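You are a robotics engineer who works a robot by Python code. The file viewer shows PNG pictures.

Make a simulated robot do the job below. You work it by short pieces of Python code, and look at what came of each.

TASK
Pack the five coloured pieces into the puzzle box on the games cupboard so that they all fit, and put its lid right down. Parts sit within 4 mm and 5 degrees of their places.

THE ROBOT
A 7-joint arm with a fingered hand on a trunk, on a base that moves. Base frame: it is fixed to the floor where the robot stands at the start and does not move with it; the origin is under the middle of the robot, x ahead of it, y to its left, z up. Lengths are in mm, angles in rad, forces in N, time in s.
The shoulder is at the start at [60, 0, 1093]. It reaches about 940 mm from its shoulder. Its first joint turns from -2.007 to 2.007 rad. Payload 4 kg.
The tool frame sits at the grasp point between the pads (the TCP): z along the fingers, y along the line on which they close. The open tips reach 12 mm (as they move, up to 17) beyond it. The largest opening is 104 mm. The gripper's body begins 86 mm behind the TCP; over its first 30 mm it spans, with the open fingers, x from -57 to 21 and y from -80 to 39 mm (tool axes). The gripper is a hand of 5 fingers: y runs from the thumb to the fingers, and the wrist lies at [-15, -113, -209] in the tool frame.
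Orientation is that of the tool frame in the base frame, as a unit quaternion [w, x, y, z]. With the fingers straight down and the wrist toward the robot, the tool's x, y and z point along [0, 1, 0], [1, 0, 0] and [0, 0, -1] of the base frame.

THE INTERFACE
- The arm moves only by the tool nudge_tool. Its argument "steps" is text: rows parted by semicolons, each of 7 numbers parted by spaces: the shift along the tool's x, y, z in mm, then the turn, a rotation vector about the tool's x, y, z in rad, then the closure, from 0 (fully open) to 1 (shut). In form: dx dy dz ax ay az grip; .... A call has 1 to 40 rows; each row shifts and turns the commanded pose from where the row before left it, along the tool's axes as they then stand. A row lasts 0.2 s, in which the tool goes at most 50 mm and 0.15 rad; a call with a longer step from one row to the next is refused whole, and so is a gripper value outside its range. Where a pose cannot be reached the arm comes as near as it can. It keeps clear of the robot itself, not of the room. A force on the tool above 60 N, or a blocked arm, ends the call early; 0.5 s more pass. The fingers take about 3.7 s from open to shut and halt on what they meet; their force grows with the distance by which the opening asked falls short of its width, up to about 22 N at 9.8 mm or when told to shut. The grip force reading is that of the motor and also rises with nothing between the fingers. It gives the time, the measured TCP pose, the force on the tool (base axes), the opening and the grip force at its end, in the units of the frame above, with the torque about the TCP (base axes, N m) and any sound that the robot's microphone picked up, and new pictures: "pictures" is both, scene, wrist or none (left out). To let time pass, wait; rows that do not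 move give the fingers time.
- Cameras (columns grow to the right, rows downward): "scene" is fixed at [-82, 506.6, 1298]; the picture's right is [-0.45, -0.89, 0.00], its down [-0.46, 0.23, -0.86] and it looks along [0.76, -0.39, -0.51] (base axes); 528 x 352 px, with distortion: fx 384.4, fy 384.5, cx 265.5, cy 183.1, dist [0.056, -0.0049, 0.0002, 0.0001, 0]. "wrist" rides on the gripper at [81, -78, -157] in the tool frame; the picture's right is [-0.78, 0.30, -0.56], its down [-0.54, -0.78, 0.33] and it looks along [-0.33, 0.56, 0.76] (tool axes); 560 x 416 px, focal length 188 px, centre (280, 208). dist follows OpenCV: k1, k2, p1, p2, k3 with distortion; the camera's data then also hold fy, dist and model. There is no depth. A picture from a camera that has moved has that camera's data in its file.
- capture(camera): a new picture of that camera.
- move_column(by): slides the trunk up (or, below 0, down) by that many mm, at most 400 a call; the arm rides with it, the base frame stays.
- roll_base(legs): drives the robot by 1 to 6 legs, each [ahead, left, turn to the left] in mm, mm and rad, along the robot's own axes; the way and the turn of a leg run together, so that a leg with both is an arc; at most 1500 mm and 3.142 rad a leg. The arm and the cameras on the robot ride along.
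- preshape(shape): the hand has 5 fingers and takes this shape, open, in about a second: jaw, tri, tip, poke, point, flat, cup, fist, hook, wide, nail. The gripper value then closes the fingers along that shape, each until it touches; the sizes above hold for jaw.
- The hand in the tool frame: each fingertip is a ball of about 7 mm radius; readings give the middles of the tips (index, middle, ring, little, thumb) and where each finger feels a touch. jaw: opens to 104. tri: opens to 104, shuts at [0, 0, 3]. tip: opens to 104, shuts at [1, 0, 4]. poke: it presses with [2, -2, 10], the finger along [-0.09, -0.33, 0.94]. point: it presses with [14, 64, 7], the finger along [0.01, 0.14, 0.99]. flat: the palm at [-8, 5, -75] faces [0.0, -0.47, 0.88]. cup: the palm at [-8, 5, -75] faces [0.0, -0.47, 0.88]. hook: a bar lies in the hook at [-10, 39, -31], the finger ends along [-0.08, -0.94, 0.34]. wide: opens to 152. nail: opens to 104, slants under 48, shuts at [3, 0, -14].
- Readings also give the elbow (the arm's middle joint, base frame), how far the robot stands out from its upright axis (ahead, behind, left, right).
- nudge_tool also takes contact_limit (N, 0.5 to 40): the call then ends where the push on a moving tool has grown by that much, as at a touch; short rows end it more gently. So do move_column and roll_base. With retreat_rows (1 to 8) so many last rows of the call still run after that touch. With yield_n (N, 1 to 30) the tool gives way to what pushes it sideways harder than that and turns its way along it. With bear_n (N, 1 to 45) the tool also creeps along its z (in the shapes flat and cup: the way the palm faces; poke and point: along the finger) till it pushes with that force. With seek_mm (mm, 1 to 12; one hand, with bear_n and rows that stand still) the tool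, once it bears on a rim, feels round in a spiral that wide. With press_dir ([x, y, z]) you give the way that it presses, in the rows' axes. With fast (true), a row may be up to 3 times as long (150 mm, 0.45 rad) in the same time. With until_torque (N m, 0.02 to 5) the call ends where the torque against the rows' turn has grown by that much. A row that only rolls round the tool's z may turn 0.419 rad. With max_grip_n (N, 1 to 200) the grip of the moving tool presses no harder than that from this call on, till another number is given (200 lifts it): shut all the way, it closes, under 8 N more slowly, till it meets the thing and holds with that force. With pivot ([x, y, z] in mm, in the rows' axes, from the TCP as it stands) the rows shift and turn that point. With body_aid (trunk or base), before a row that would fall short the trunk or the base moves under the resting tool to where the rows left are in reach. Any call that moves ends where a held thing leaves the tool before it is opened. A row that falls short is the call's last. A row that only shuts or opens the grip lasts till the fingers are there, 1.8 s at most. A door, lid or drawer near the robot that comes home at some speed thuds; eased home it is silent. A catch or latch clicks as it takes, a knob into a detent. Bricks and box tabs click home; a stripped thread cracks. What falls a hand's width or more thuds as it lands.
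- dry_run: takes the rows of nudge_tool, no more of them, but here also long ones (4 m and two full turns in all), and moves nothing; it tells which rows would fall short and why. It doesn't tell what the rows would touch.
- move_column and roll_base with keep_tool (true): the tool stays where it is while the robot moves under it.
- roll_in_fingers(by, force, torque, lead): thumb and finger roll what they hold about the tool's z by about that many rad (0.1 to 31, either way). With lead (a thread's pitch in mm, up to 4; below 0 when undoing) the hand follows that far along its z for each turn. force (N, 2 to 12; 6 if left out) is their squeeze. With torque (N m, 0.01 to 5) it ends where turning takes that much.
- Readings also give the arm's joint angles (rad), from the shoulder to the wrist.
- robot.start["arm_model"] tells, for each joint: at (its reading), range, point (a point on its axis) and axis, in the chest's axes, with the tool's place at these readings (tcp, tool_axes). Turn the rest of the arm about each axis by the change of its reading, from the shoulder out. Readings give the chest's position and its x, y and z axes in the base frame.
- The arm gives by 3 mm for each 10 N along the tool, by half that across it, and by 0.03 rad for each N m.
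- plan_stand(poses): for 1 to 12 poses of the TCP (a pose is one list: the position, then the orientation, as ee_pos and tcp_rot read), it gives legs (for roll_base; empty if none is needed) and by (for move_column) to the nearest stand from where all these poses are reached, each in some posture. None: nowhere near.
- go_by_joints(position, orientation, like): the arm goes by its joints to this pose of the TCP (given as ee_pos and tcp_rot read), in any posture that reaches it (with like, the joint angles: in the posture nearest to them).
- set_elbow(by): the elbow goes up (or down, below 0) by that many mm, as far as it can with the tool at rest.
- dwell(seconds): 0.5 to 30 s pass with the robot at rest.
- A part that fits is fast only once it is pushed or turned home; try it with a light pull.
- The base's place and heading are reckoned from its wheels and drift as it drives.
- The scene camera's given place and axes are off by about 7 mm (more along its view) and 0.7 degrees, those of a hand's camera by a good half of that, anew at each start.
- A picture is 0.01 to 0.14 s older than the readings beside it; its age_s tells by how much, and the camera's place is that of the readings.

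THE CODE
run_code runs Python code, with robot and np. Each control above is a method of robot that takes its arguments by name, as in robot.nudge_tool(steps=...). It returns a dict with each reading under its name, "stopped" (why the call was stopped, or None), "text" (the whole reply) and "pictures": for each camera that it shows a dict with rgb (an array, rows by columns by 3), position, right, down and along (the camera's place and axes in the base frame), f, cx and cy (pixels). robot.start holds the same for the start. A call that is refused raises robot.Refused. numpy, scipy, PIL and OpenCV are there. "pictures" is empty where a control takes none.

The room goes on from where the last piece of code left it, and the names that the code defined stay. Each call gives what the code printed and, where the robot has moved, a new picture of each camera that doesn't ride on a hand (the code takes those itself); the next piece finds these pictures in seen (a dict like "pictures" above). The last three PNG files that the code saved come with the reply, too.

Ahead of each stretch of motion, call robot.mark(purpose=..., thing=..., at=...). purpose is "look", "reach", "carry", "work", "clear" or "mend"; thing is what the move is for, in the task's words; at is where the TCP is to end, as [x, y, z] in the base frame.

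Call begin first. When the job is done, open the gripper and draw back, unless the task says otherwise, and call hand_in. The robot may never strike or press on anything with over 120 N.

Request:
begin()

```text
The code runs in /workdir/runs/start0.
clock: 0.0
ee_pos: [447.7, 493.1, 1039.7]
tcp_rot: [-0.001, 0.707, 0.707, 0.0]
force: [0.3, 0.1, -0.2]
torque: [0.02, -0.01, 0.06]
grip_width: 103.5
gripper_force: 0.0
shape: jaw
fingertips: [[5.8, 57.0, 4.0], [-10.6, 59.0, 3.8], [-27.9, 58.5, -0.4], [-43.1, 56.5, -19.3], [-0.1, -59.2, 1.9]]
joint angles: [-1.531, 0.771, -0.785, 1.276, -0.038, 0.876, 1.031]
elbow: [68.8, 245.0, 1345.5]
trunk travel left (down, up): [-673.0, 317.0]
robot x, y, heading: [-0.3, 2.3, 0.002]
stands out: [524.0, 275.0, 536.0, 276.0]
chest position: [16.9, 3.1, 1094.9]
chest axes: [[0.9999, 0.0, -0.0148], [0.0, 1.0, -0.0024], [0.0148, 0.0024, 0.9999]]
at 0 s; pictures: scene
```

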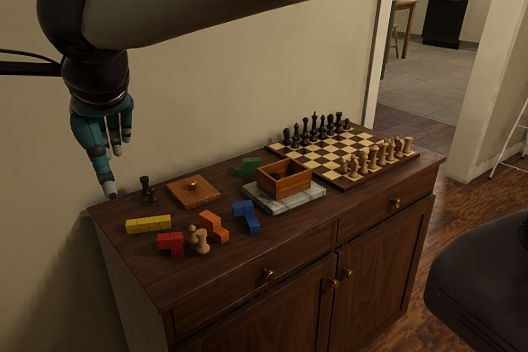

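```python
import numpy as np, cv2
from PIL import Image
s=robot.start
for k,v in s.items():
    if k not in('pictures','text'): print(k,v)
for c,p in s['pictures'].items():
    print(c,{k:(v if k!='rgb' else v.shape) for k,v in p.items()})
sc=robot.capture(camera='scene'); print(type(sc), sc.keys())
wr=robot.capture(camera='wrist')
p=sc['pictures']['scene']; w=wr['pictures']['wrist']
print({k:v for k,v in w.items() if k!='rgb'})
Image.fromarray(p['rgb'][130:280,100:350]).resize((1500,900),Image.BICUBIC).save('a.png')
Image.fromarray(w['rgb']).resize((1120,832),Image.BICUBIC).save('b.png')
```

```text
stopped None
clock 0.0
ee_pos [447.7, 493.1, 1039.7]
tcp_rot [-0.001, 0.707, 0.707, 0.0]
force [0.3, 0.1, -0.2]
torque [0.02, -0.01, 0.06]
grip_width 103.5
gripper_force 0.0
shape jaw
fingertips [[5.8, 57.0, 4.0], [-10.6, 59.0, 3.8], [-27.9, 58.5, -0.4], [-43.1, 56.5, -19.3], [-0.1, -59.2, 1.9]]
joint angles [-1.531, 0.771, -0.785, 1.276, -0.038, 0.876, 1.031]
elbow [68.8, 245.0, 1345.5]
trunk travel left (down, up) [-673.0, 317.0]
robot x, y, heading [-0.3, 2.3, 0.002]
stands out [524.0, 275.0, 536.0, 276.0]
chest position [16.9, 3.1, 1094.9]
chest axes [[0.9999, 0.0, -0.0148], [0.0, 1.0, -0.0024], [0.0148, 0.0024, 0.9999]]
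arm_model {'at': [-1.53118, 0.77109, -0.78557, 1.27531, -0.03787, 0.87581, 1.03219], 'range': [[-1.95477, 1.95477], [-0.31416, 2.70526], [-2.56563, 2.56563], [0.03491, 2.6529], [-2.86234, 2.86234], [-2.00713, 2.00713], [-3.00197, 3.00197]], 'point': [[45.4, -2.4, -101.1], [43.9, -2.6, -1.1], [45.7, 70.3, 74.4], [49.8, 240.5, 250.6], [129.0, 314.6, 222.5], [297.3, 471.9, 162.9], [341.0, 472.3, 108.2]], 'axis': [[0.0148, 0.0024, -0.9999], [-0.9991, 0.0395, -0.0147], [0.0169, 0.6946, 0.7192], [-0.679, 0.5359, -0.5017], [0.7071, 0.6613, -0.2505], [-0.6711, 0.5157, -0.5327], [0.6241, 0.0051, -0.7813]], 'slides': [False, False, False, False, False, False, False], 'tcp': [416.6, 488.3, -43.0], 'tool_axes': [[-0.0007, 1.0, 0.006], [0.9996, 0.0005, 0.0282], [0.0282, 0.006, -0.9996]]}
scene {'position': array([ -82. ,  506.6, 1298. ]), 'right': array([-0.4541, -0.891 ,  0.    ]), 'down': array([-0.4574,  0.2331, -0.8582]), 'along': array([ 0.7646, -0.3897, -0.5134]), 'f': 384.4, 'cx': 265.5, 'cy': 183.1, 'fy': 384.5, 'dist': array([ 0.056 , -0.0049,  0.0002,  0.0001,  0.    ]), 'model': 'radial', 'age_s': 0.105, 'rgb': (352, 528, 3)}
wrist {'position': array([ 369.8,  574. , 1194.2]), 'right': array([ 0.2964, -0.7766,  0.556 ]), 'down': array([-0.7769, -0.5347, -0.3326]), 'along': array([ 0.5556, -0.3333, -0.7617]), 'f': 187.5, 'cx': 280.0, 'cy': 208.0, 'age_s': 0.082, 'rgb': (416, 560, 3)}
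<class 'dict'> dict_keys(['stopped', 'text', 'taken', 'pictures'])
{'position': array([ 369.8,  574. , 1194.2]), 'right': array([ 0.2964, -0.7766,  0.556 ]), 'down': array([-0.7769, -0.5347, -0.3326]), 'along': array([ 0.5556, -0.3333, -0.7617]), 'f': 187.5, 'cx': 280.0, 'cy': 208.0, 'age_s': 0.082}
at 0 s; pictures: a.png, b.png
```

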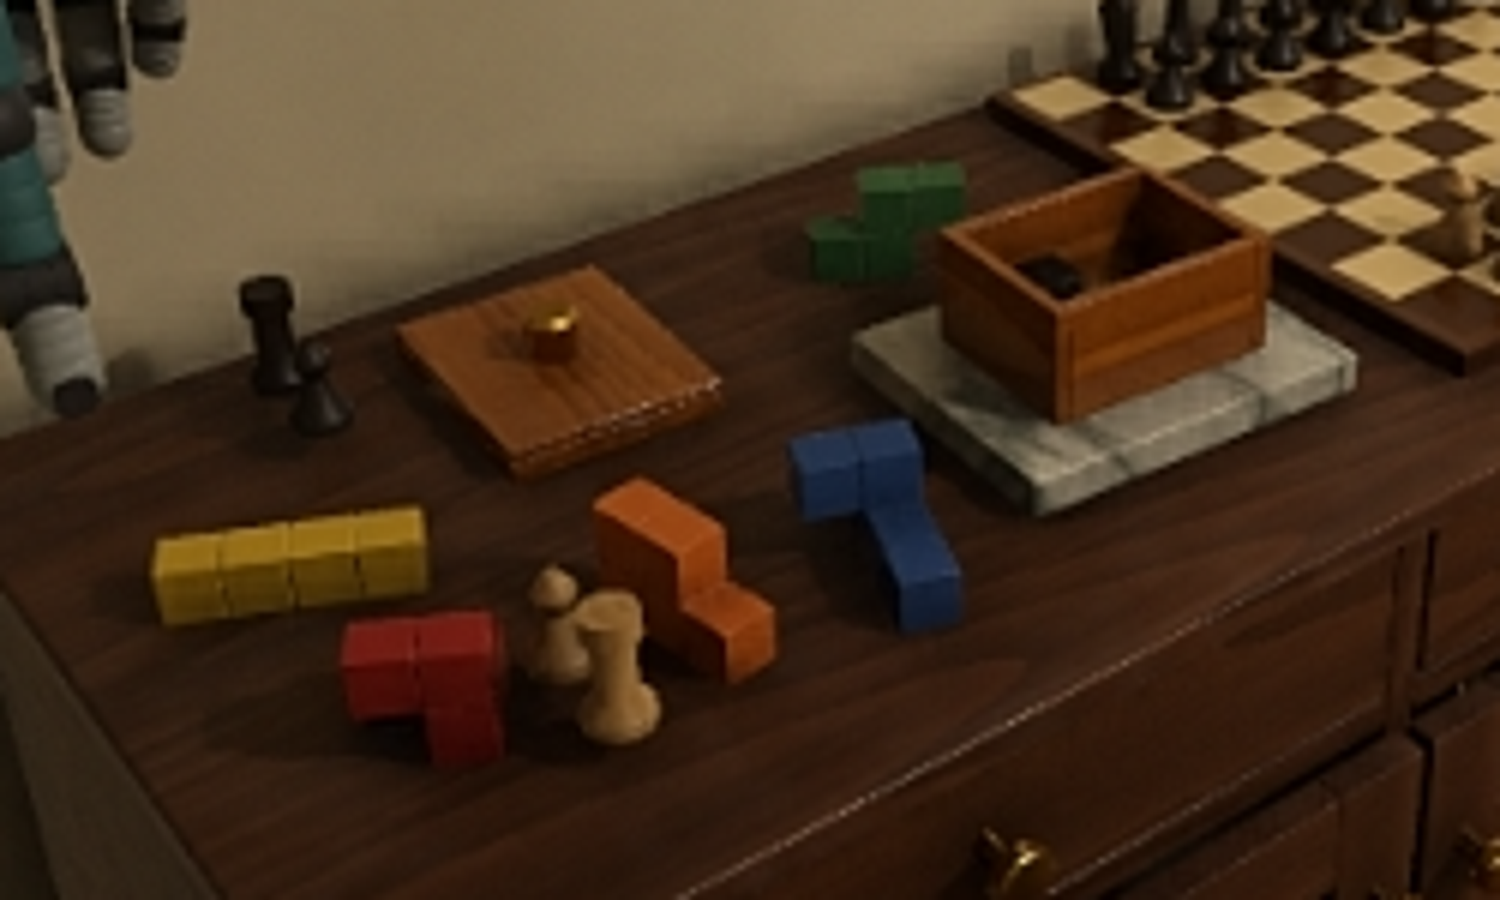

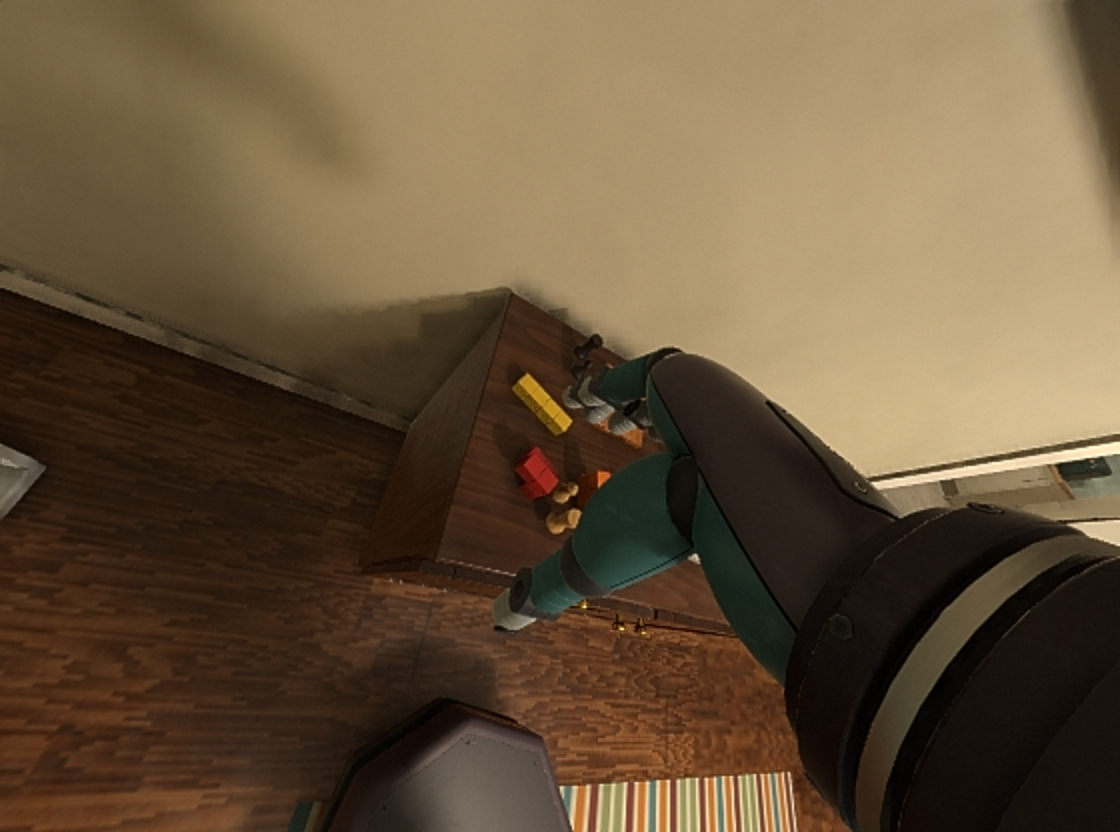

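```python
from scipy.spatial.transform import Rotation as Rot
from scipy.optimize import least_squares
def Rc(c): 
    M=np.stack([c['right'],c['down'],c['along']],1); u,_,vt=np.linalg.svd(M); return u@vt
def proj(c,P):
    P=np.atleast_2d(np.array(P,float)); q=(P-c['position'])@Rc(c)
    x=q[:,0]/q[:,2]; y=q[:,1]/q[:,2]
    if 'dist' in c:
        k1,k2,p1,p2,k3=c['dist']; r2=x*x+y*y; d=1+k1*r2+k2*r2*r2
        x,y=x*d+2*p1*x*y+p2*(r2+2*x*x), y*d+p1*(r2+2*y*y)+2*p2*x*y
    return np.stack([c['f']*x+c['cx'],c.get('fy',c['f'])*y+c['cy']],1)
def ray(c,uv):
    x=(uv[0]-c['cx'])/c['f']; y=(uv[1]-c['cy'])/c.get('fy',c['f'])
    if 'dist' in c:
        K=np.array([[c['f'],0,c['cx']],[0,c['fy'],c['cy']],[0,0,1]])
        x,y=cv2.undistortPoints(np.array([[uv]],float),K,np.array(c['dist']))[0,0]
    d=Rc(c)@np.array([x,y,1]); return d/np.linalg.norm(d)
def onz(c,uv,z):
    d=ray(c,uv); return c['position']+d*(z-c['position'][2])/d[2]
def tri(obs):
    A=np.zeros((3,3));b=np.zeros(3)
    for c,uv in obs:
        d=ray(c,uv);M=np.eye(3)-np.outer(d,d);A+=M;b+=M@c['position']
    P=np.linalg.solve(A,b); return P,[np.round(proj(c,P)[0]-uv,1) for c,uv in obs]
def zoom(c,x0,y0,x1,y1,k,name,gam=0.7,lines=None,pts=None,grid=10):
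    im=c['rgb'][y0:y1,x0:x1]
    im=(255*(im/255.)**gam).astype(np.uint8)
    im=cv2.resize(im,None,fx=k,fy=k,interpolation=cv2.INTER_CUBIC).copy()
    T=lambda p:(int(round((p[0]-x0+.5)*k*16-8)),int(round((p[1]-y0+.5)*k*16-8)))
    if grid:
      for x in range(-(-x0//grid)*grid,x1,grid):
        X=int((x-x0+.5)*k); cv2.line(im,(X,0),(X,8),(255,255,255),1); cv2.putText(im,str(x),(X-12,20),0,.4,(255,255,255),1)
        for y in range(-(-y0//grid)*grid,y1,grid):
            cv2.circle(im,(X,int((y-y0+.5)*k)),1,(0,255,255),-1)
      for y in range(-(-y0//grid)*grid,y1,grid):
        Y=int((y-y0+.5)*k); cv2.line(im,(0,Y),(8,Y),(255,255,255),1); cv2.putText(im,str(y),(10,Y+4),0,.4,(255,255,255),1)
    if lines is not None:
        for a,b in lines:
            u=proj(c,[a,b]); cv2.line(im,T(u[0]),T(u[1]),(0,255,255),1,cv2.LINE_AA,4)
    if pts is not None:
        for u in proj(c,pts): cv2.circle(im,T(u),48,(255,0,255),1,cv2.LINE_AA,4)
    if name: Image.fromarray(im).save(name)
    return im
S0=p;W0=w
zoom(S0,118,190,272,265,10,'a.png')
zoom(S0,225,145,335,222,13,'b.png')
zoom(W0,240,155,340,285,8,'c.png')
```

```text
at 0 s; pictures: a.png, b.png, c.png
```

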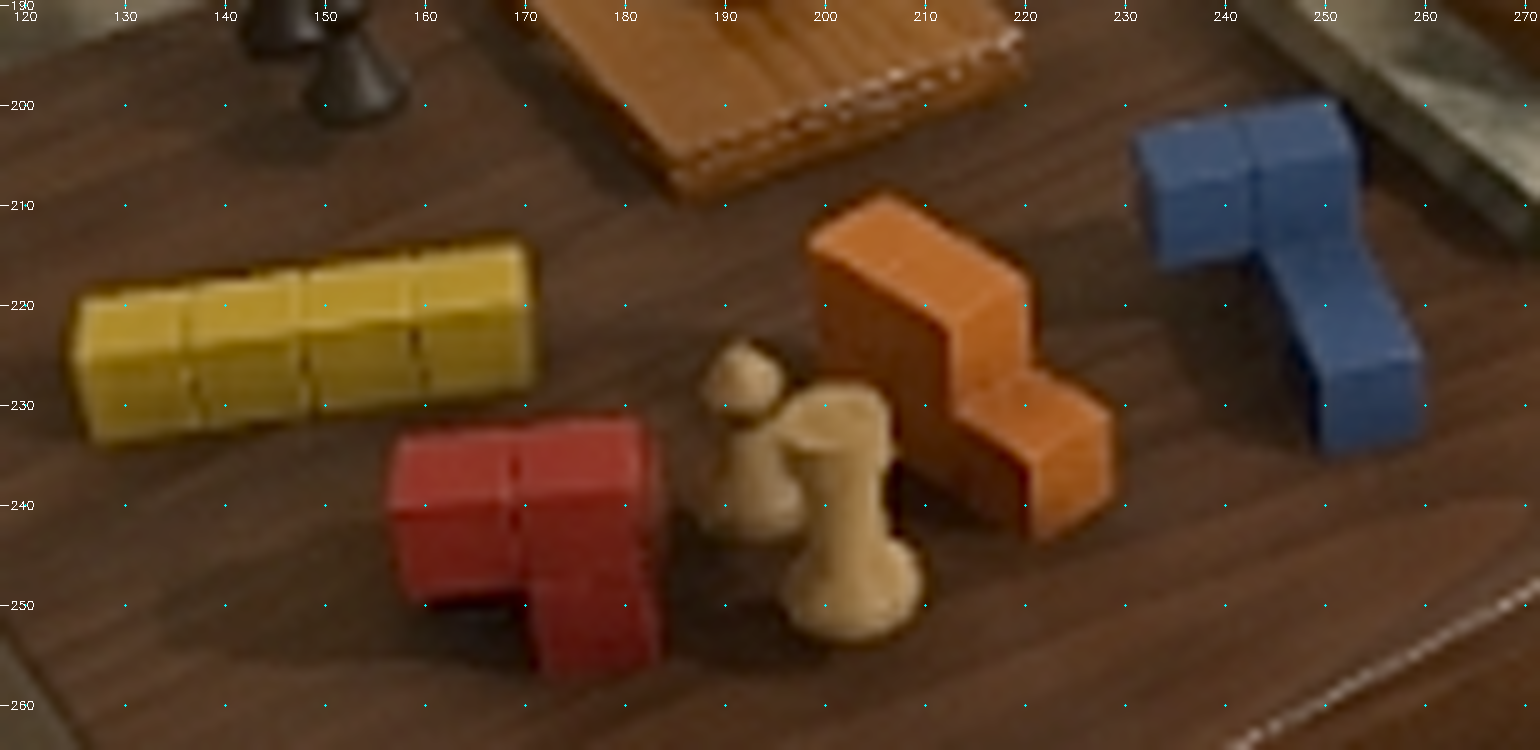

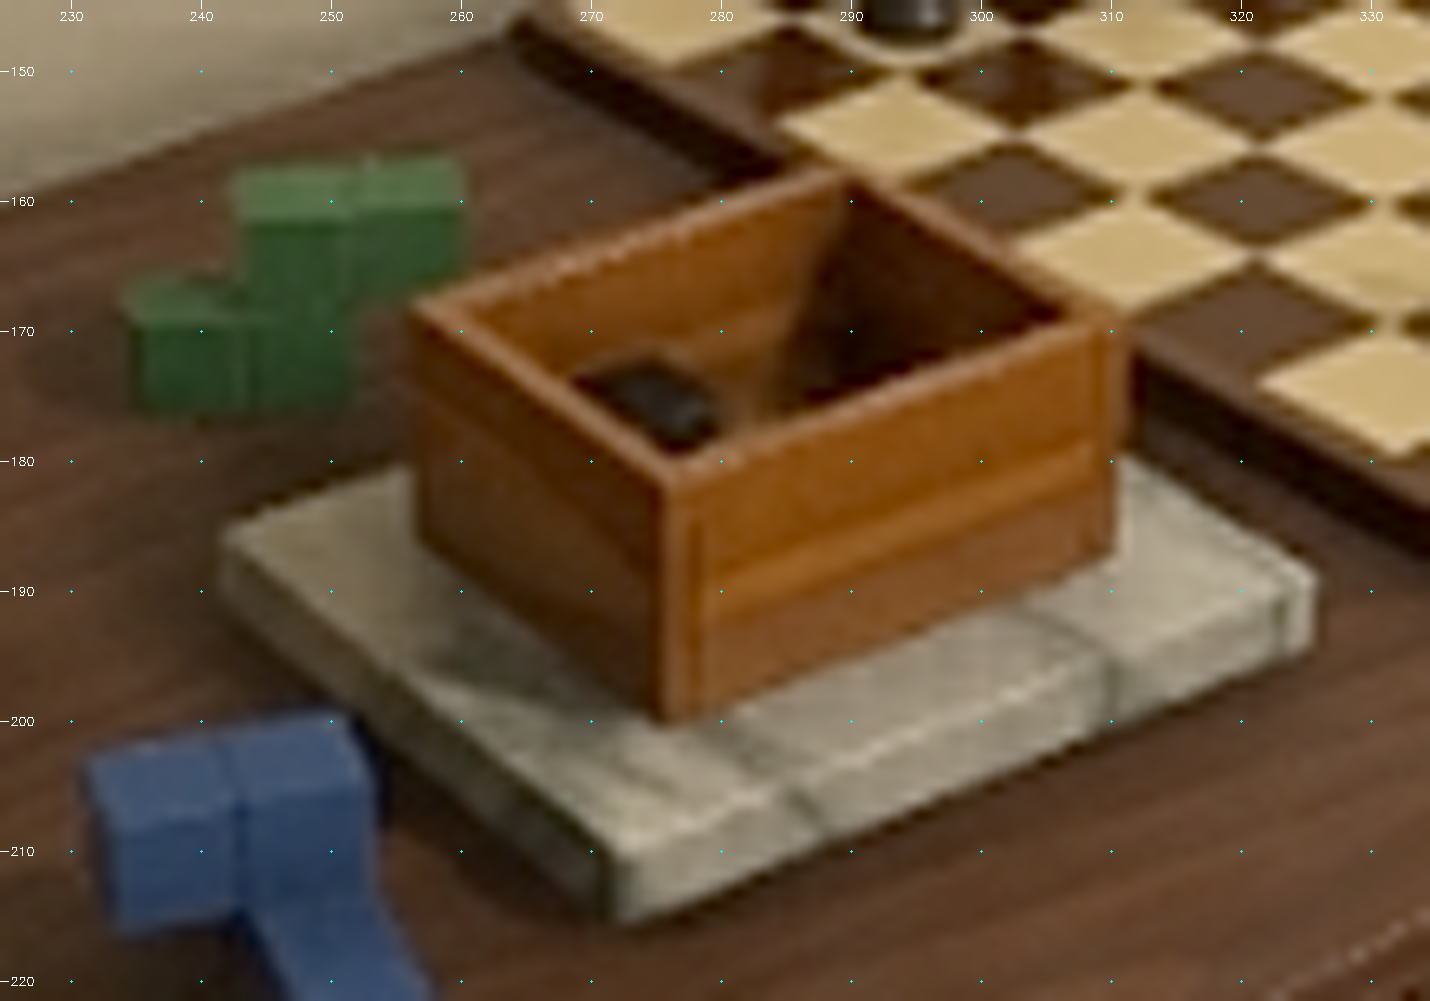

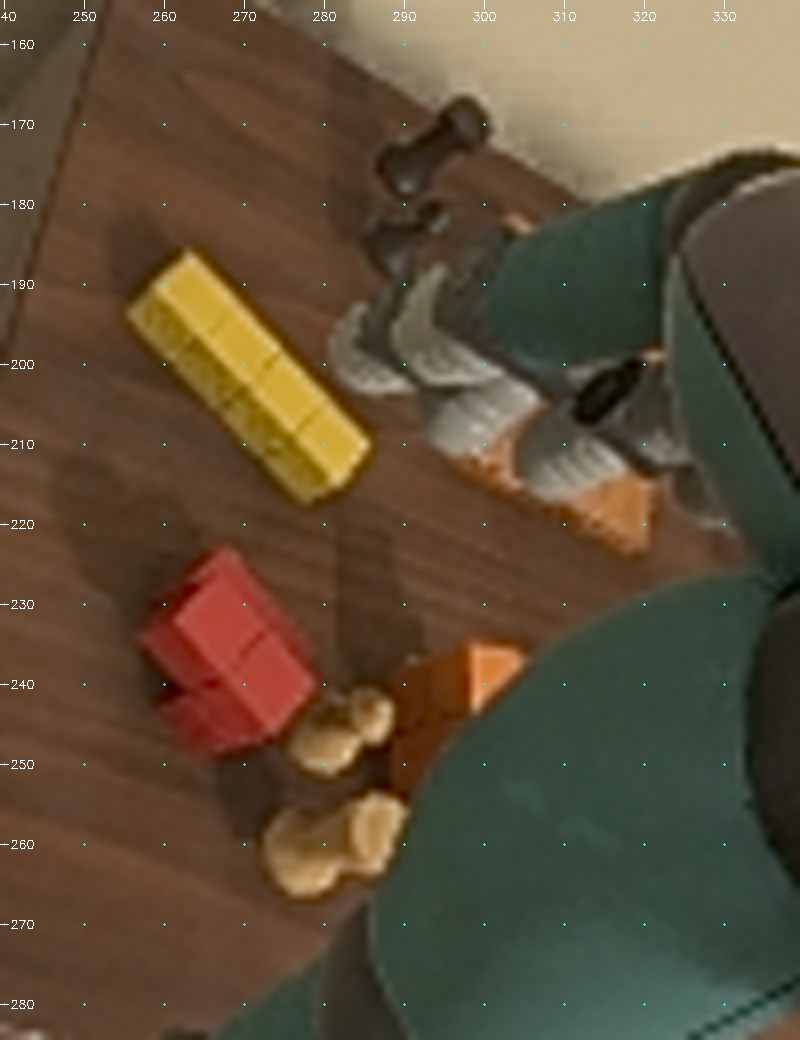

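```python
np.set_printoptions(precision=1,suppress=True,linewidth=150)
for a,b in [((125.5,219.3),(263,185.8)),((169.5,213.8),(286,210)),((170.5,219.8),(281.5,214.5)),((125,225.2),(259,190)),((127,234),(255.5,193.5)),((171,228),(278,217.5)),((156.5,240),(261.3,231.5)),((182,238.2),(273.5,245.5)),((87,208),(256,146)),((160,310),(218,279))]:
    print(tri([(S0,a),(W0,b)]))
```

```text
(array([713.1, 464.5, 766. ]), [array([ 0.4, -0.3]), array([-0.4, -0.1])])
(array([685.4, 368.9, 768.8]), [array([ 0.5, -0.6]), array([-0.6, -0. ])])
(array([667.9, 373.1, 762.4]), [array([ 0. , -0.1]), array([-0.1, -0. ])])
(array([693.6, 469.2, 763.8]), [array([ 0.4, -0.4]), array([-0.4, -0.1])])
(array([693.8, 468.6, 738.7]), [array([ 0.7, -0.6]), array([-0.6, -0.1])])
(array([662.8, 374.2, 744.3]), [array([ 0.6, -0.7]), array([-0.7, -0. ])])
(array([569.6, 423.9, 793.4]), [array([ 0.2, -0.2]), array([-0.2, -0. ])])
(array([556.5, 375.9, 788.7]), [array([-0.1,  0.1]), array([0.1, 0. ])])
(array([871.3, 539. , 724.9]), [array([ 0.8, -0.5]), array([-0.6, -0.2])])
(array([439.2, 455.7, 738. ]), [array([ 0.2, -0.2]), array([-0.2, -0. ])])
at 0 s; pictures: none, as the robot has not moved
```

```python
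zt=740
for n,uv,z in [('cab NL',(160,310),0),('cab FL',(87,208),0),('cab NR',(446,158),0),('slab n',(272.5,215.5),0),('slab r',(325.5,194),0),('slab l',(242,190.5),0),
 ('box n',(276,200.5),15),('box r',(310.5,187),15),('box l',(256.5,185),15),('rim n',(276,182),70),('rim r',(311.5,169),70),('rim l',(256,168),70),('rim f',(289.5,157),70),
 ('blue',(250,235.5),0),('blue',(260,233.5),0),('orange',(221.5,243.5),0),('red',(172,257),0),('green',(235,176.5),0),('green',(252,175.5),0),('lid',(186,210),0),('lid',(220,197),0),('rook',(202.5,248.5),0),('pawn',(193,239.5),0),('bp',(153,199),0)]:
    print(n,onz(S0,uv,zt+z))
print(robot.start['text'])
```

```text
cab NL [437.2 456.4 740. ]
cab FL [844.7 540.2 740. ]
cab NR [ 628.9 -490.1  740. ]
slab n [601.9 138.6 740. ]
slab r [624.6 -35.1 740. ]
slab l [743.1 158.3 740. ]
box n [637.3 109.9 755. ]
box r [653.2  -4.6 755. ]
box l [728.9 120.9 755. ]
rim n [637.7 110.5 810. ]
rim r [654.2  -4.5 810. ]
rim l [725.6 123.2 810. ]
rim f [740.7  12.2 810. ]
blue [556.1 221.4 740. ]
blue [552.2 197.7 740. ]
orange [559.4 290.1 740. ]
red [566.3 399.9 740. ]
green [822.7 145.1 740. ]
green [805.5  98.6 740. ]
lid [722.4 322.  740. ]
lid [739.9 223.8 740. ]
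rook [562.7 333.3 740. ]
pawn [602.  342.3 740. ]
bp [811. 384. 740.]
clock: 0.0
ee_pos: [447.7, 493.1, 1039.7]
tcp_rot: [-0.001, 0.707, 0.707, 0.0]
force: [0.3, 0.1, -0.2]
torque: [0.02, -0.01, 0.06]
grip_width: 103.5
gripper_force: 0.0
shape: jaw
fingertips: [[5.8, 57.0, 4.0], [-10.6, 59.0, 3.8], [-27.9, 58.5, -0.4], [-43.1, 56.5, -19.3], [-0.1, -59.2, 1.9]]
joint angles: [-1.531, 0.771, -0.785, 1.276, -0.038, 0.876, 1.031]
elbow: [68.8, 245.0, 1345.5]
trunk travel left (down, up): [-673.0, 317.0]
robot x, y, heading: [-0.3, 2.3, 0.002]
stands out: [524.0, 275.0, 536.0, 276.0]
chest position: [16.9, 3.1, 1094.9]
chest axes: [[0.9999, 0.0, -0.0148], [0.0, 1.0, -0.0024], [0.0148, 0.0024, 0.9999]]
at 0 s; pictures: none, as the robot has not moved
```

```python
print(onz(S0,(275.5,171.3),784),onz(S0,(280.5,175.5),784),onz(S0,(268,174),784))
shapes={'blue':[(0,0,0),(1,0,0),(2,0,0),(2,0,1),(2,1,1)],
'orange':[(0,0,0),(1,0,0),(2,0,0),(1,0,1),(2,0,1)],
'red':[(0,0,1),(0,1,1),(0,0,0),(1,0,0),(1,1,0)],
'green':[(0,2,0),(0,1,0),(0,1,1),(0,0,1)],
'yellow':[(0,i,0) for i in range(4)]}
import itertools
def placements(cells,allrot=False):
    out={}
    rots=[(k,Rot.from_euler('z',90*k,degrees=True).as_matrix()) for k in range(4)]
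    if allrot: rots+= [(10+i,m) for i,m in enumerate(Rot.create_group('O').as_matrix())]
    for k,M in rots:
        c=np.rint(np.array(cells)@M.T).astype(int); mn=c.min(0); c=c-mn; mx=c.max(0)
        for t in itertools.product(range(3-mx[0]),range(4-mx[1]),range(2-mx[2])):
            f=frozenset(map(tuple,(c+t).tolist()))
            out.setdefault(f,(k,tuple((np.array(t)-mn).tolist())))
    return out
def solve(block,allrot=False):
    P={n:placements(c,allrot) for n,c in shapes.items()}; names=list(P); sols=[]
    def rec(i,used,ch):
        if i==len(names): sols.append(dict(ch)); return
        for f,k in P[names[i]].items():
            if not f&used: rec(i+1,used|f,ch+[(names[i],(f,k))])
    rec(0,frozenset(block),[]); return sols
def show(s):
    for x in (2,1,0):
        print('   '.join(''.join(next((n[0].upper() for n,(f,k) in s.items() if (x,y,z) in f),'#') for y in (3,2,1,0)) for z in (0,1)))
    print({n:k for n,(f,k) in s.items()})
for b in itertools.product(range(3),range(4),range(1)):
    ss=solve([b]); print(b,len(ss),len(solve([b],True)))
    for s_ in ss: show(s_)
```

```text
[727.3  63.3 784. ] [700.7  62.3 784. ] [723.3  88.6 784. ]
(0, 0, 0) 0 1
(0, 1, 0) 1 1
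OOOB   OOBB
RGGB   RRGG
RR#B   YYYY
{'blue': (0, (0, 0, 0)), 'orange': (1, (2, 1, 0)), 'red': (2, (1, 3, 0)), 'green': (0, (1, 0, 0)), 'yellow': (0, (0, 0, 1))}
(0, 2, 0) 0 0
(0, 3, 0) 0 1
(1, 0, 0) 0 2
(1, 1, 0) 0 1
(1, 2, 0) 0 1
(1, 3, 0) 0 2
(2, 0, 0) 0 1
(2, 1, 0) 0 0
(2, 2, 0) 1 1
B#RR   YYYY
BGGR   GGRR
BOOO   BBOO
{'blue': (2, (2, 3, 0)), 'orange': (3, (0, 2, 0)), 'red': (0, (1, 0, 0)), 'green': (2, (1, 3, 0)), 'yellow': (0, (2, 0, 1))}
(2, 3, 0) 0 1
at 0 s; pictures: none, as the robot has not moved
```

```python
def Rz(deg): return Rot.from_euler('z',deg,degrees=True).as_matrix()
R0=np.array([[0,1,0],[1,0,0],[0,0,-1.]])
def Rpsi(d): return Rz(d)@R0
def quat(R): q=Rot.from_matrix(R).as_quat(); return [q[3],q[0],q[1],q[2]]
def Rq(q): return Rot.from_quat([q[1],q[2],q[3],q[0]]).as_matrix()
tops={'orange':[(212.5,222),(220.5,217.3),(206.3,209),(198.3,213.5)],'blue':[(232.5,207.5),(253,204.7),(250.5,199),(231,202.5)],'red':[(156.3,240),(182,238),(181.5,231.2),(157,233)],'green':[(243,161.3),(260.5,160.3),(259.5,156.5),(242.5,157.5)]}
for n,t in tops.items():
    P=np.array([onz(S0,u,788.5) for u in t]); print(n,P.mean(0),[ (round(np.linalg.norm(P[i]-P[i-1]),1),round(np.degrees(np.arctan2(*(P[i]-P[i-1])[[1,0]])),1)) for i in range(4)])
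P=np.array([onz(S0,u,752) for u in [(166.3,184.5),(198.5,174.2),(220,193),(185,206)]]);print('lid',P.mean(0),[ (round(np.linalg.norm(P[i]-P[i-1]),1),round(np.degrees(np.arctan2(*(P[i]-P[i-1])[[1,0]])),1)) for i in range(4)])
poses={'o pick':([607,290,783],100),'o place':([668,35,820],8),'b pick':([617,210,783],81),'b place':([661,82,820],-82),'g pick':([822,105,783],70),'g place':([685,85,820],-82),'r pick':([575,395,783],-16),'y pick':([690,420,758],-16),'l pick':([790,283,765],50),'l place':([689,60,825],-40),'g hi':([822,105,880],70),'b hi':([661,82,890],-82)}
for n,(P,a) in poses.items():
    r=robot.plan_stand(poses=[list(P)+quat(Rpsi(a))]); print(n,r['text'])
print(robot.plan_stand(poses=[list(P)+quat(Rpsi(a)) for P,a in poses.values()])['text'])
```

```text
orange [607.9 297.5 788.5] [(np.float64(48.4), np.float64(-158.8)), (np.float64(23.6), np.float64(-69.1)), (np.float64(48.7), np.float64(20.9)), (np.float64(23.9), np.float64(111.6))]
blue [618.9 212.5 788.5] [(np.float64(21.6), np.float64(166.7)), (np.float64(48.9), np.float64(-103.3)), (np.float64(25.4), np.float64(-11.7)), (np.float64(48.3), np.float64(81.3))]
red [577.9 396.6 788.5] [(np.float64(23.4), np.float64(163.3)), (np.float64(51.9), np.float64(-110.2)), (np.float64(23.4), np.float64(-13.8)), (np.float64(50.7), np.float64(69.6))]
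green [816.5  94.3 788.5] [(np.float64(23.9), np.float64(159.3)), (np.float64(50.2), np.float64(-109.9)), (np.float64(24.2), np.float64(-19.4)), (np.float64(49.7), np.float64(70.4))]
lid [793.7 281.2 752. ] [(np.float64(125.6), np.float64(6.7)), (np.float64(97.8), np.float64(-81.2)), (np.float64(123.9), np.float64(-171.5)), (np.float64(101.7), np.float64(99.7))]
o pick legs: [[75.0, 0.0, 0.0]]
by: 0.0
o place legs: []
by: 0.0
b pick legs: []
by: -100.0
b place legs: [[75.0, 0.0, 0.0]]
by: 0.0
g pick legs: [[225.0, -75.0, 0.0]]
by: 0.0
g place legs: [[75.0, 0.0, 0.0]]
by: 0.0
r pick legs: [[0.0, 75.0, 0.0]]
by: 0.0
y pick legs: [[150.0, 75.0, 0.0]]
by: 0.0
l pick legs: [[150.0, 75.0, 0.0]]
by: 0.0
l place legs: []
by: 0.0
g hi legs: [[225.0, -75.0, 0.0]]
by: 0.0
b hi legs: [[75.0, 0.0, 0.0]]
by: 0.0
legs: [[225.0, -75.0, 0.0]]
by: 0.0
at 0 s; pictures: scene
```

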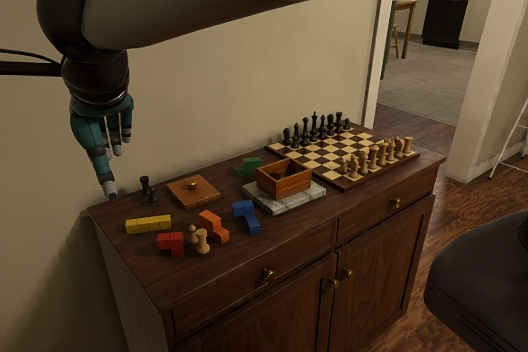

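```python
AM=robot.start['arm_model']; q_at=np.array(AM['at']); rng=np.array(AM['range']); JP=np.array(AM['point']); JA=np.array(AM['axis']); JA/=np.linalg.norm(JA,axis=1)[:,None]
TA=np.array(AM['tool_axes']).T
def rod(a,t):
    K=np.array([[0,-a[2],a[1]],[a[2],0,-a[0]],[-a[1],a[0],0]]); return np.eye(3)+np.sin(t)*K+(1-np.cos(t))*K@K
CA=np.array(robot.start['chest axes']).T; CP=np.array(robot.start['chest position'])
def fk(q,base=(0,0,0,0)):
    R=Rz(base[3])@CA; t=Rz(base[3])@CP+np.array(base[:3]); pts=[]
    for i in range(7):
        pts.append(R@JP[i]+t); Ri=rod(JA[i],q[i]-q_at[i]); t=t+R@(JP[i]-Ri@JP[i]); R=R@Ri
    return R@np.array(AM['tcp'])+t,R@TA,np.array(pts)
print(fk(q_at))
def ik(P,R,q0,base,wr=0.02):
    def f(q):
        p_,R_,_=fk(q,base); return np.r_[(p_-P)/100,Rot.from_matrix(R.T@R_).as_rotvec()*2,wr*(q-q0)]
    r=least_squares(f,np.clip(q0,rng[:,0]+.03,rng[:,1]-.03),bounds=(rng[:,0]+.02,rng[:,1]-.02),max_nfev=40); return r.x,np.linalg.norm(r.fun[:6])*100
poses['o pick']=([608,297,783],111);poses['g pick']=([816,94,783],70)
for base in [(160,100,-100,0),(150,150,-100,10),(170,50,-100,10),(150,150,-50,10)]:
    print(base)
    sh=fk(q_at,base)[2][1]
    for n,(P,a) in poses.items():
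        wri=np.array(P)+Rpsi(a)@[-15,-113,-209]; 
        q,e=ik(np.array(P),Rpsi(a),q_at,base); pts=fk(q,base)[2]
        print(' ',n,round(np.linalg.norm(pts[5]-sh)),round(e,1),np.round(q,2).tolist(),pts[3])
```

```text
(array([ 432.8,  491.3, 1044.6]), array([[-0.,  1.,  0.],
       [ 1.,  0.,  0.],
       [ 0.,  0., -1.]]), array([[  60.8,    0.5,  993.1],
       [  60.8,    0.5, 1093.2],
       [  63.7,   73.6, 1168.4],
       [  70.4,  244.2, 1344.2],
       [ 149.2,  318.2, 1314.7],
       [ 316.6,  475.4, 1252.3],
       [ 359.5,  475.7, 1196.9]]))
(160, 100, -100, 0)
  o pick 452 0.1 [0.38, 0.9, 0.82, 1.74, 0.04, 0.79, -1.73] [ 474.7   -0.9 1211.7]
  o place 352 0.3 [0.84, 0.51, 0.66, 2.09, -0.59, 0.05, 0.1] [ 335.7  -27.9 1297.8]
  b pick 394 0.2 [-0.13, 0.61, -0.18, 1.95, 1.1, 0.85, -2.29] [ 418.4  127.3 1280.8]
  b place 421 0.0 [-1.02, 0.91, -1.1, 1.85, 0.19, 0.77, 1.43] [ 365.9  335.  1208.7]
  g pick 583 0.1 [0.28, 0.99, 0.13, 1.17, 0.64, 0.99, -1.8] [ 502.    20.  1185.5]
  g place 445 0.0 [-0.96, 0.94, -1.07, 1.76, 0.19, 0.81, 1.43] [ 381.5  331.9 1200.8]
  r pick 394 0.0 [-1.62, 0.84, -0.91, 1.95, 0.05, 0.37, 1.22] [ 207.2  360.6 1226.9]
  y pick 490 0.0 [-1.27, 0.99, -0.76, 1.59, 0.07, 0.42, 1.11] [ 307.8  380.7 1184. ]
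  l pick 515 0.3 [0.12, 0.91, 0.44, 1.49, 0.33, 0.33, -1.09] [ 495.9   66.9 1206.9]
  l place 374 0.0 [-0.74, 0.62, -0.84, 2.01, -0.03, 0.21, 0.84] [ 370.2  237.2 1278.6]
  g hi 594 0.1 [0.12, 0.85, -0.11, 1.11, 0.79, 1.19, -1.73] [ 482.6   67.8 1223.1]
  b hi 433 0.0 [-1.08, 0.78, -1.21, 1.81, 0.09, 0.92, 1.41] [ 336.4  317.1 1242.6]
(150, 150, -100, 10)
  o pick 454 0.1 [0.06, 0.71, -0.04, 1.73, 0.75, 1.06, -2.36] [ 436.2  186.1 1258.9]
  o place 383 0.2 [1.23, 0.63, 0.78, 1.98, -0.41, 0.14, -0.25] [ 311.2  -17.4 1276.7]
  b pick 410 0.2 [0.07, 0.65, -0.33, 1.89, 1.09, 1.0, -2.38] [ 421.5  184.3 1270.9]
  b place 423 0.0 [-0.69, 0.91, -1.09, 1.84, 0.21, 0.69, 1.3] [ 388.7  370.3 1209.3]
  g pick 608 0.1 [0.48, 1.05, 0.01, 1.03, 0.71, 1.13, -1.86] [ 500.3   69.8 1165.8]
  g place 447 0.0 [-0.65, 0.94, -1.07, 1.76, 0.21, 0.73, 1.31] [ 402.1  367.1 1200.7]
  r pick 356 0.0 [-1.36, 0.78, -0.92, 2.08, 0.04, 0.23, 1.12] [ 217.5  406.1 1242.9]
  y pick 460 0.0 [-1.0, 0.93, -0.74, 1.71, 0.06, 0.3, 1.01] [ 317.3  420.8 1201.6]
  l pick 520 0.2 [0.01, 0.88, -0.17, 1.47, 1.15, 0.63, -1.7] [ 476.2  204.5 1216. ]
  l place 387 0.1 [-0.3, 0.59, -0.7, 1.97, -0.05, 0.16, 0.71] [ 383.2  249.3 1284.1]
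  g hi 619 0.1 [0.39, 0.93, -0.13, 0.97, 0.79, 1.3, -1.76] [ 484.1  101.2 1202.2]
  b hi 435 0.0 [-0.75, 0.78, -1.2, 1.8, 0.11, 0.83, 1.28] [ 357.   357.1 1243. ]
(170, 50, -100, 10)
  o pick 454 0.1 [0.38, 0.84, 0.69, 1.73, 0.22, 0.75, -1.79] [ 484.5    8.2 1227.4]
  o place 335 0.4 [0.77, 0.43, 0.49, 2.14, -0.77, -0.01, 0.42] [ 351.4  -22.1 1310.7]
  b pick 386 0.2 [0.86, 0.89, 1.0, 1.97, -0.18, 0.44, -1.22] [ 439.5 -110.9 1214.5]
  b place 423 0.0 [-0.95, 0.93, -1.12, 1.84, 0.22, 0.84, 1.49] [ 351.6  313.2 1203.1]
  g pick 567 0.1 [0.36, 0.95, 0.07, 1.25, 0.73, 0.94, -1.81] [ 509.2    9.4 1197.6]
  g place 447 0.0 [-0.89, 0.95, -1.09, 1.76, 0.22, 0.87, 1.49] [ 368.7  310.5 1195.6]
  r pick 421 0.0 [-1.49, 0.89, -0.91, 1.85, 0.08, 0.46, 1.26] [ 203.   331.4 1213.8]
  y pick 512 0.0 [-1.15, 1.04, -0.78, 1.5, 0.1, 0.51, 1.15] [ 303.2  354.3 1169.4]
  l pick 515 0.4 [-0.01, 0.86, 0.09, 1.49, 0.89, 0.39, -1.42] [ 491.4  110.8 1220.3]
  l place 370 0.0 [-0.74, 0.65, -0.92, 2.03, 0.01, 0.25, 0.91] [ 359.   227.7 1272.5]
  g hi 580 0.1 [0.19, 0.82, -0.18, 1.19, 0.85, 1.15, -1.72] [ 484.6   57.  1233. ]
  b hi 435 0.0 [-1.01, 0.8, -1.23, 1.8, 0.12, 0.98, 1.46] [ 324.8  293.4 1237. ]
(150, 150, -50, 10)
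  o pick 457 0.1 [0.4, 0.87, 0.4, 1.72, 0.42, 0.84, -2.18] [ 470.6  101.  1268.8]
  o place 382 0.3 [1.11, 0.72, 0.63, 1.99, -0.83, 0.01, 0.15] [ 346.   -25.2 1306.3]
  b pick 413 0.1 [1.07, 1.08, 0.97, 1.88, -0.34, 0.56, -1.38] [ 402.2  -80.4 1208.1]
  b place 422 0.0 [-0.64, 1.0, -1.01, 1.85, 0.27, 0.6, 1.32] [ 411.6  376.8 1230.9]
  g pick 611 0.1 [0.58, 1.15, 0.21, 1.02, 0.54, 1.02, -1.83] [ 504.3   36.2 1185.2]
  g place 446 0.0 [-0.61, 1.03, -1.0, 1.76, 0.27, 0.65, 1.33] [ 422.9  373.1 1222.4]
  r pick 359 0.0 [-1.3, 0.91, -0.83, 2.06, 0.09, 0.12, 1.15] [ 236.4  435.2 1259. ]
  y pick 465 0.0 [-0.98, 1.05, -0.7, 1.69, 0.07, 0.22, 1.06] [ 332.6  438.3 1218. ]
  l pick 524 0.3 [0.1, 0.98, -0.04, 1.45, 1.16, 0.53, -1.79] [ 499.3  183.  1238.6]
  l place 385 0.1 [-0.24, 0.71, -0.64, 1.98, -0.14, 0.04, 0.85] [ 419.   253.6 1308.1]
  g hi 613 0.1 [0.42, 0.99, -0.06, 1.01, 0.76, 1.21, -1.81] [ 493.9   89.5 1234.7]
  b hi 425 0.0 [-0.71, 0.87, -1.12, 1.84, 0.18, 0.73, 1.29] [ 379.4  367.  1269.6]
at 0 s; pictures: none, as the robot has not moved
```

```python
zoom(W0,130,250,420,416,5,'a.png',gam=.55,grid=20)
zoom(S0,250,140,528,352,5,'b.png',gam=.5,grid=20)
```

```text
at 0 s; pictures: a.png, b.png
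```

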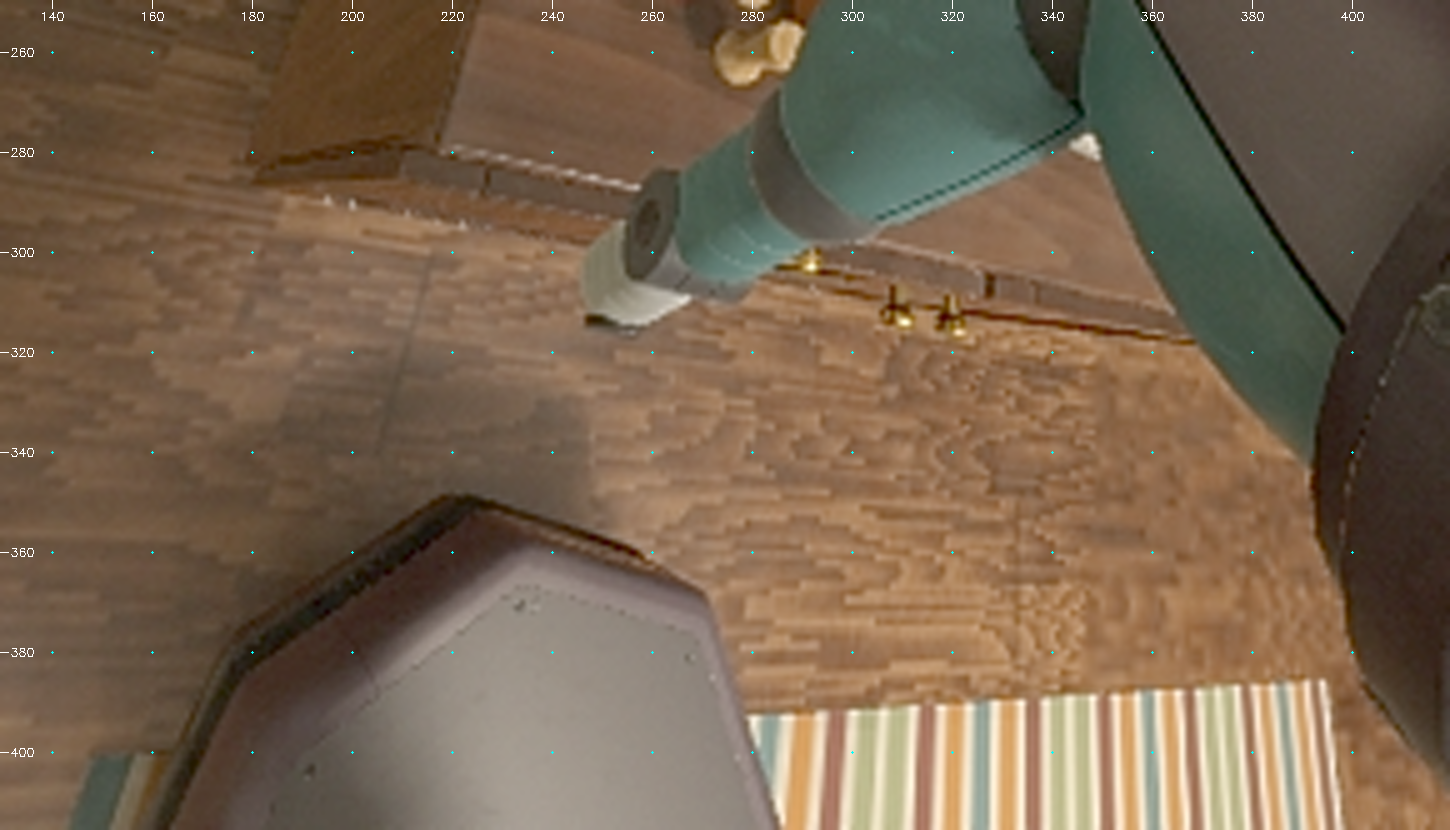

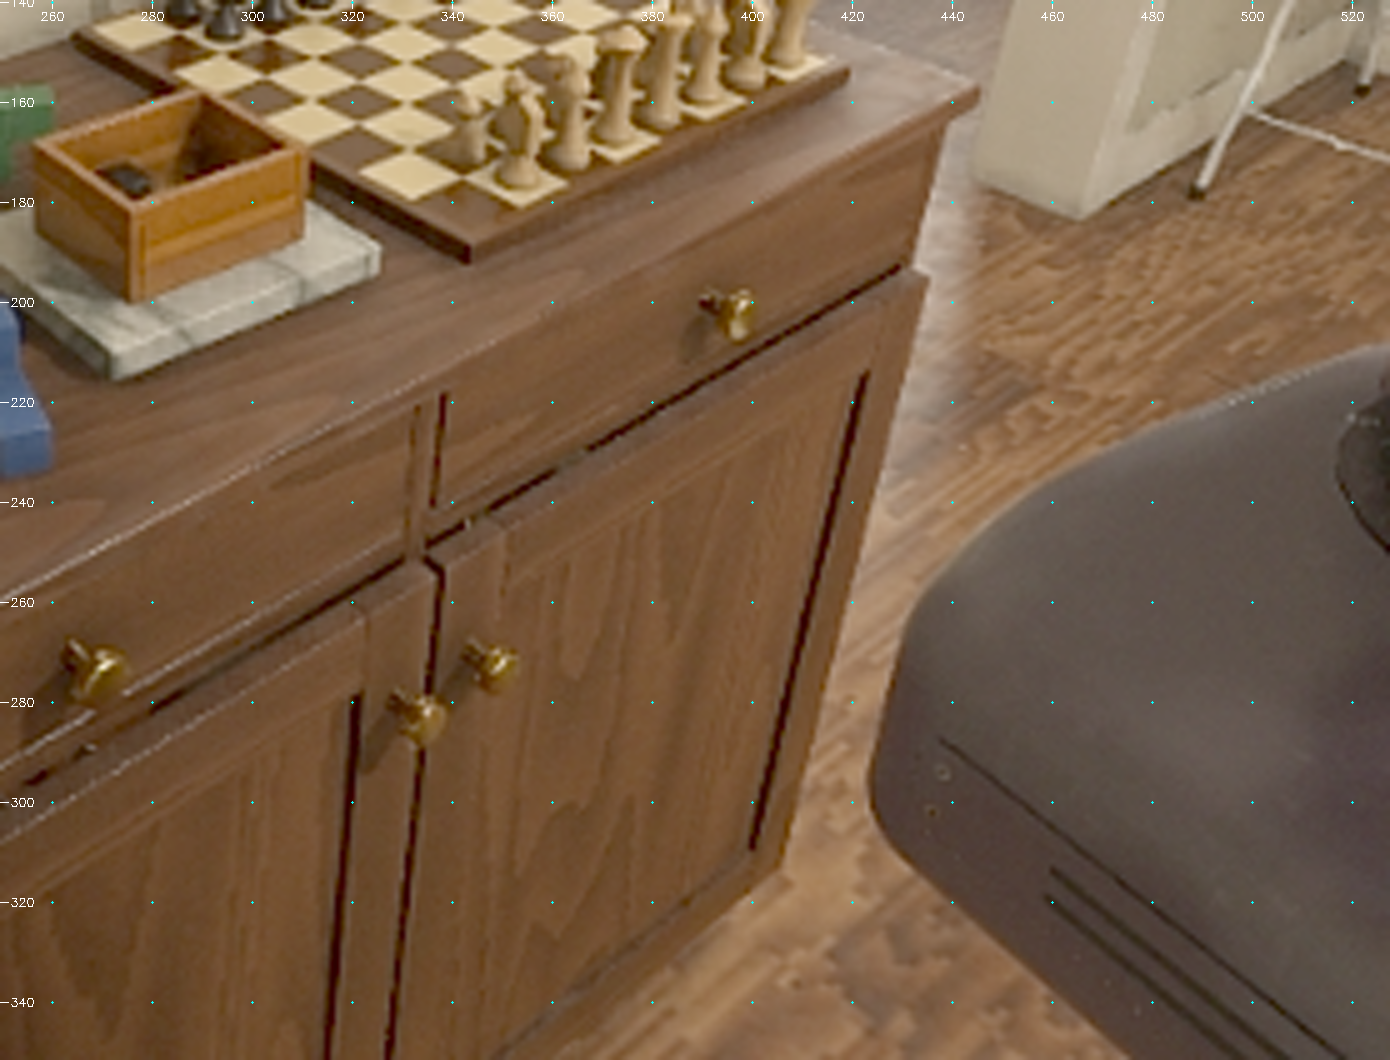

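```python
for uv in [(222,348),(258,360),(176,376)]: print(onz(W0,uv,100),onz(W0,uv,200))
robot.mark(purpose='reach',thing='orange piece',at=[608,297,783])
r=robot.roll_base(legs=[[135,60,0]]); print(r['text'])
S1=robot.capture(camera='scene')['pictures']['scene']
r=robot.preshape(shape='tri'); print(r['text'])
W1=robot.capture(camera='wrist')['pictures']['wrist']; r1=r
print({k:v for k,v in S1.items() if k!='rgb'});print({k:v for k,v in W1.items() if k!='rgb'})
zoom(W1,180,130,420,350,5,'a.png',grid=20)
```

```text
[262.3 118.3 100. ] [272.1 159.9 200. ]
[ 261.1 -100.2  100. ] [271.  -38.5 200. ]
[126.  268.8 100. ] [148.3 296.7 200. ]
clock: 1.8
ee_pos: [582.2, 554.2, 1037.9]
tcp_rot: [-0.001, 0.706, 0.708, -0.001]
force: [0.6, -0.5, 0.7]
torque: [0.0, 0.02, -0.04]
grip_width: 103.5
gripper_force: 0.0
shape: jaw
fingertips: [[5.8, 57.0, 4.0], [-10.6, 59.0, 3.8], [-27.9, 58.5, -0.4], [-43.1, 56.5, -19.3], [-0.1, -59.2, 1.9]]
joint angles: [-1.529, 0.77, -0.784, 1.276, -0.037, 0.876, 1.03]
elbow: [207.9, 305.6, 1343.9]
trunk travel left (down, up): [-673.0, 317.0]
robot x, y, heading: [137.2, 62.2, 0.001]
stands out: [525.0, 275.0, 536.0, 276.0]
chest position: [150.8, 63.1, 1095.1]
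chest axes: [[0.9999, 0.0013, -0.015], [-0.0013, 1.0, -0.0025], [0.015, 0.0025, 0.9999]]
clock: 2.7
ee_pos: [582.4, 554.2, 1038.1]
tcp_rot: [-0.001, 0.706, 0.708, -0.001]
force: [0.9, -0.6, -0.8]
torque: [-0.03, -0.02, -0.01]
grip_width: 102.3
gripper_force: 0.0
shape: tri
fingertips: [[7.7, 57.6, 3.0], [-8.8, 59.3, 4.8], [-24.7, -6.6, -50.2], [-37.8, -8.6, -56.0], [-0.1, -59.2, 1.9]]
joint angles: [-1.529, 0.77, -0.784, 1.276, -0.037, 0.876, 1.03]
elbow: [207.9, 305.6, 1343.9]
trunk travel left (down, up): [-673.0, 317.0]
robot x, y, heading: [137.4, 62.4, 0.001]
stands out: [524.0, 275.0, 535.0, 276.0]
chest position: [150.9, 63.1, 1095.1]
chest axes: [[0.9999, 0.0014, -0.0148], [-0.0014, 1.0, -0.0024], [0.0147, 0.0024, 0.9999]]
{'position': array([ -82. ,  506.6, 1298. ]), 'right': array([-0.5, -0.9,  0. ]), 'down': array([-0.5,  0.2, -0.9]), 'along': array([ 0.8, -0.4, -0.5]), 'f': 384.4, 'cx': 265.5, 'cy': 183.1, 'fy': 384.5, 'dist': array([ 0.1, -0. ,  0. ,  0. ,  0. ]), 'model': 'radial', 'age_s': 0.103}
{'position': array([ 505.9,  634.9, 1195.6]), 'right': array([ 0.3, -0.8,  0.6]), 'down': array([-0.8, -0.5, -0.3]), 'along': array([ 0.6, -0.3, -0.8]), 'f': 187.5, 'cx': 280.0, 'cy': 208.0, 'age_s': 0.077}
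at 3 s; pictures: scene, a.png
```

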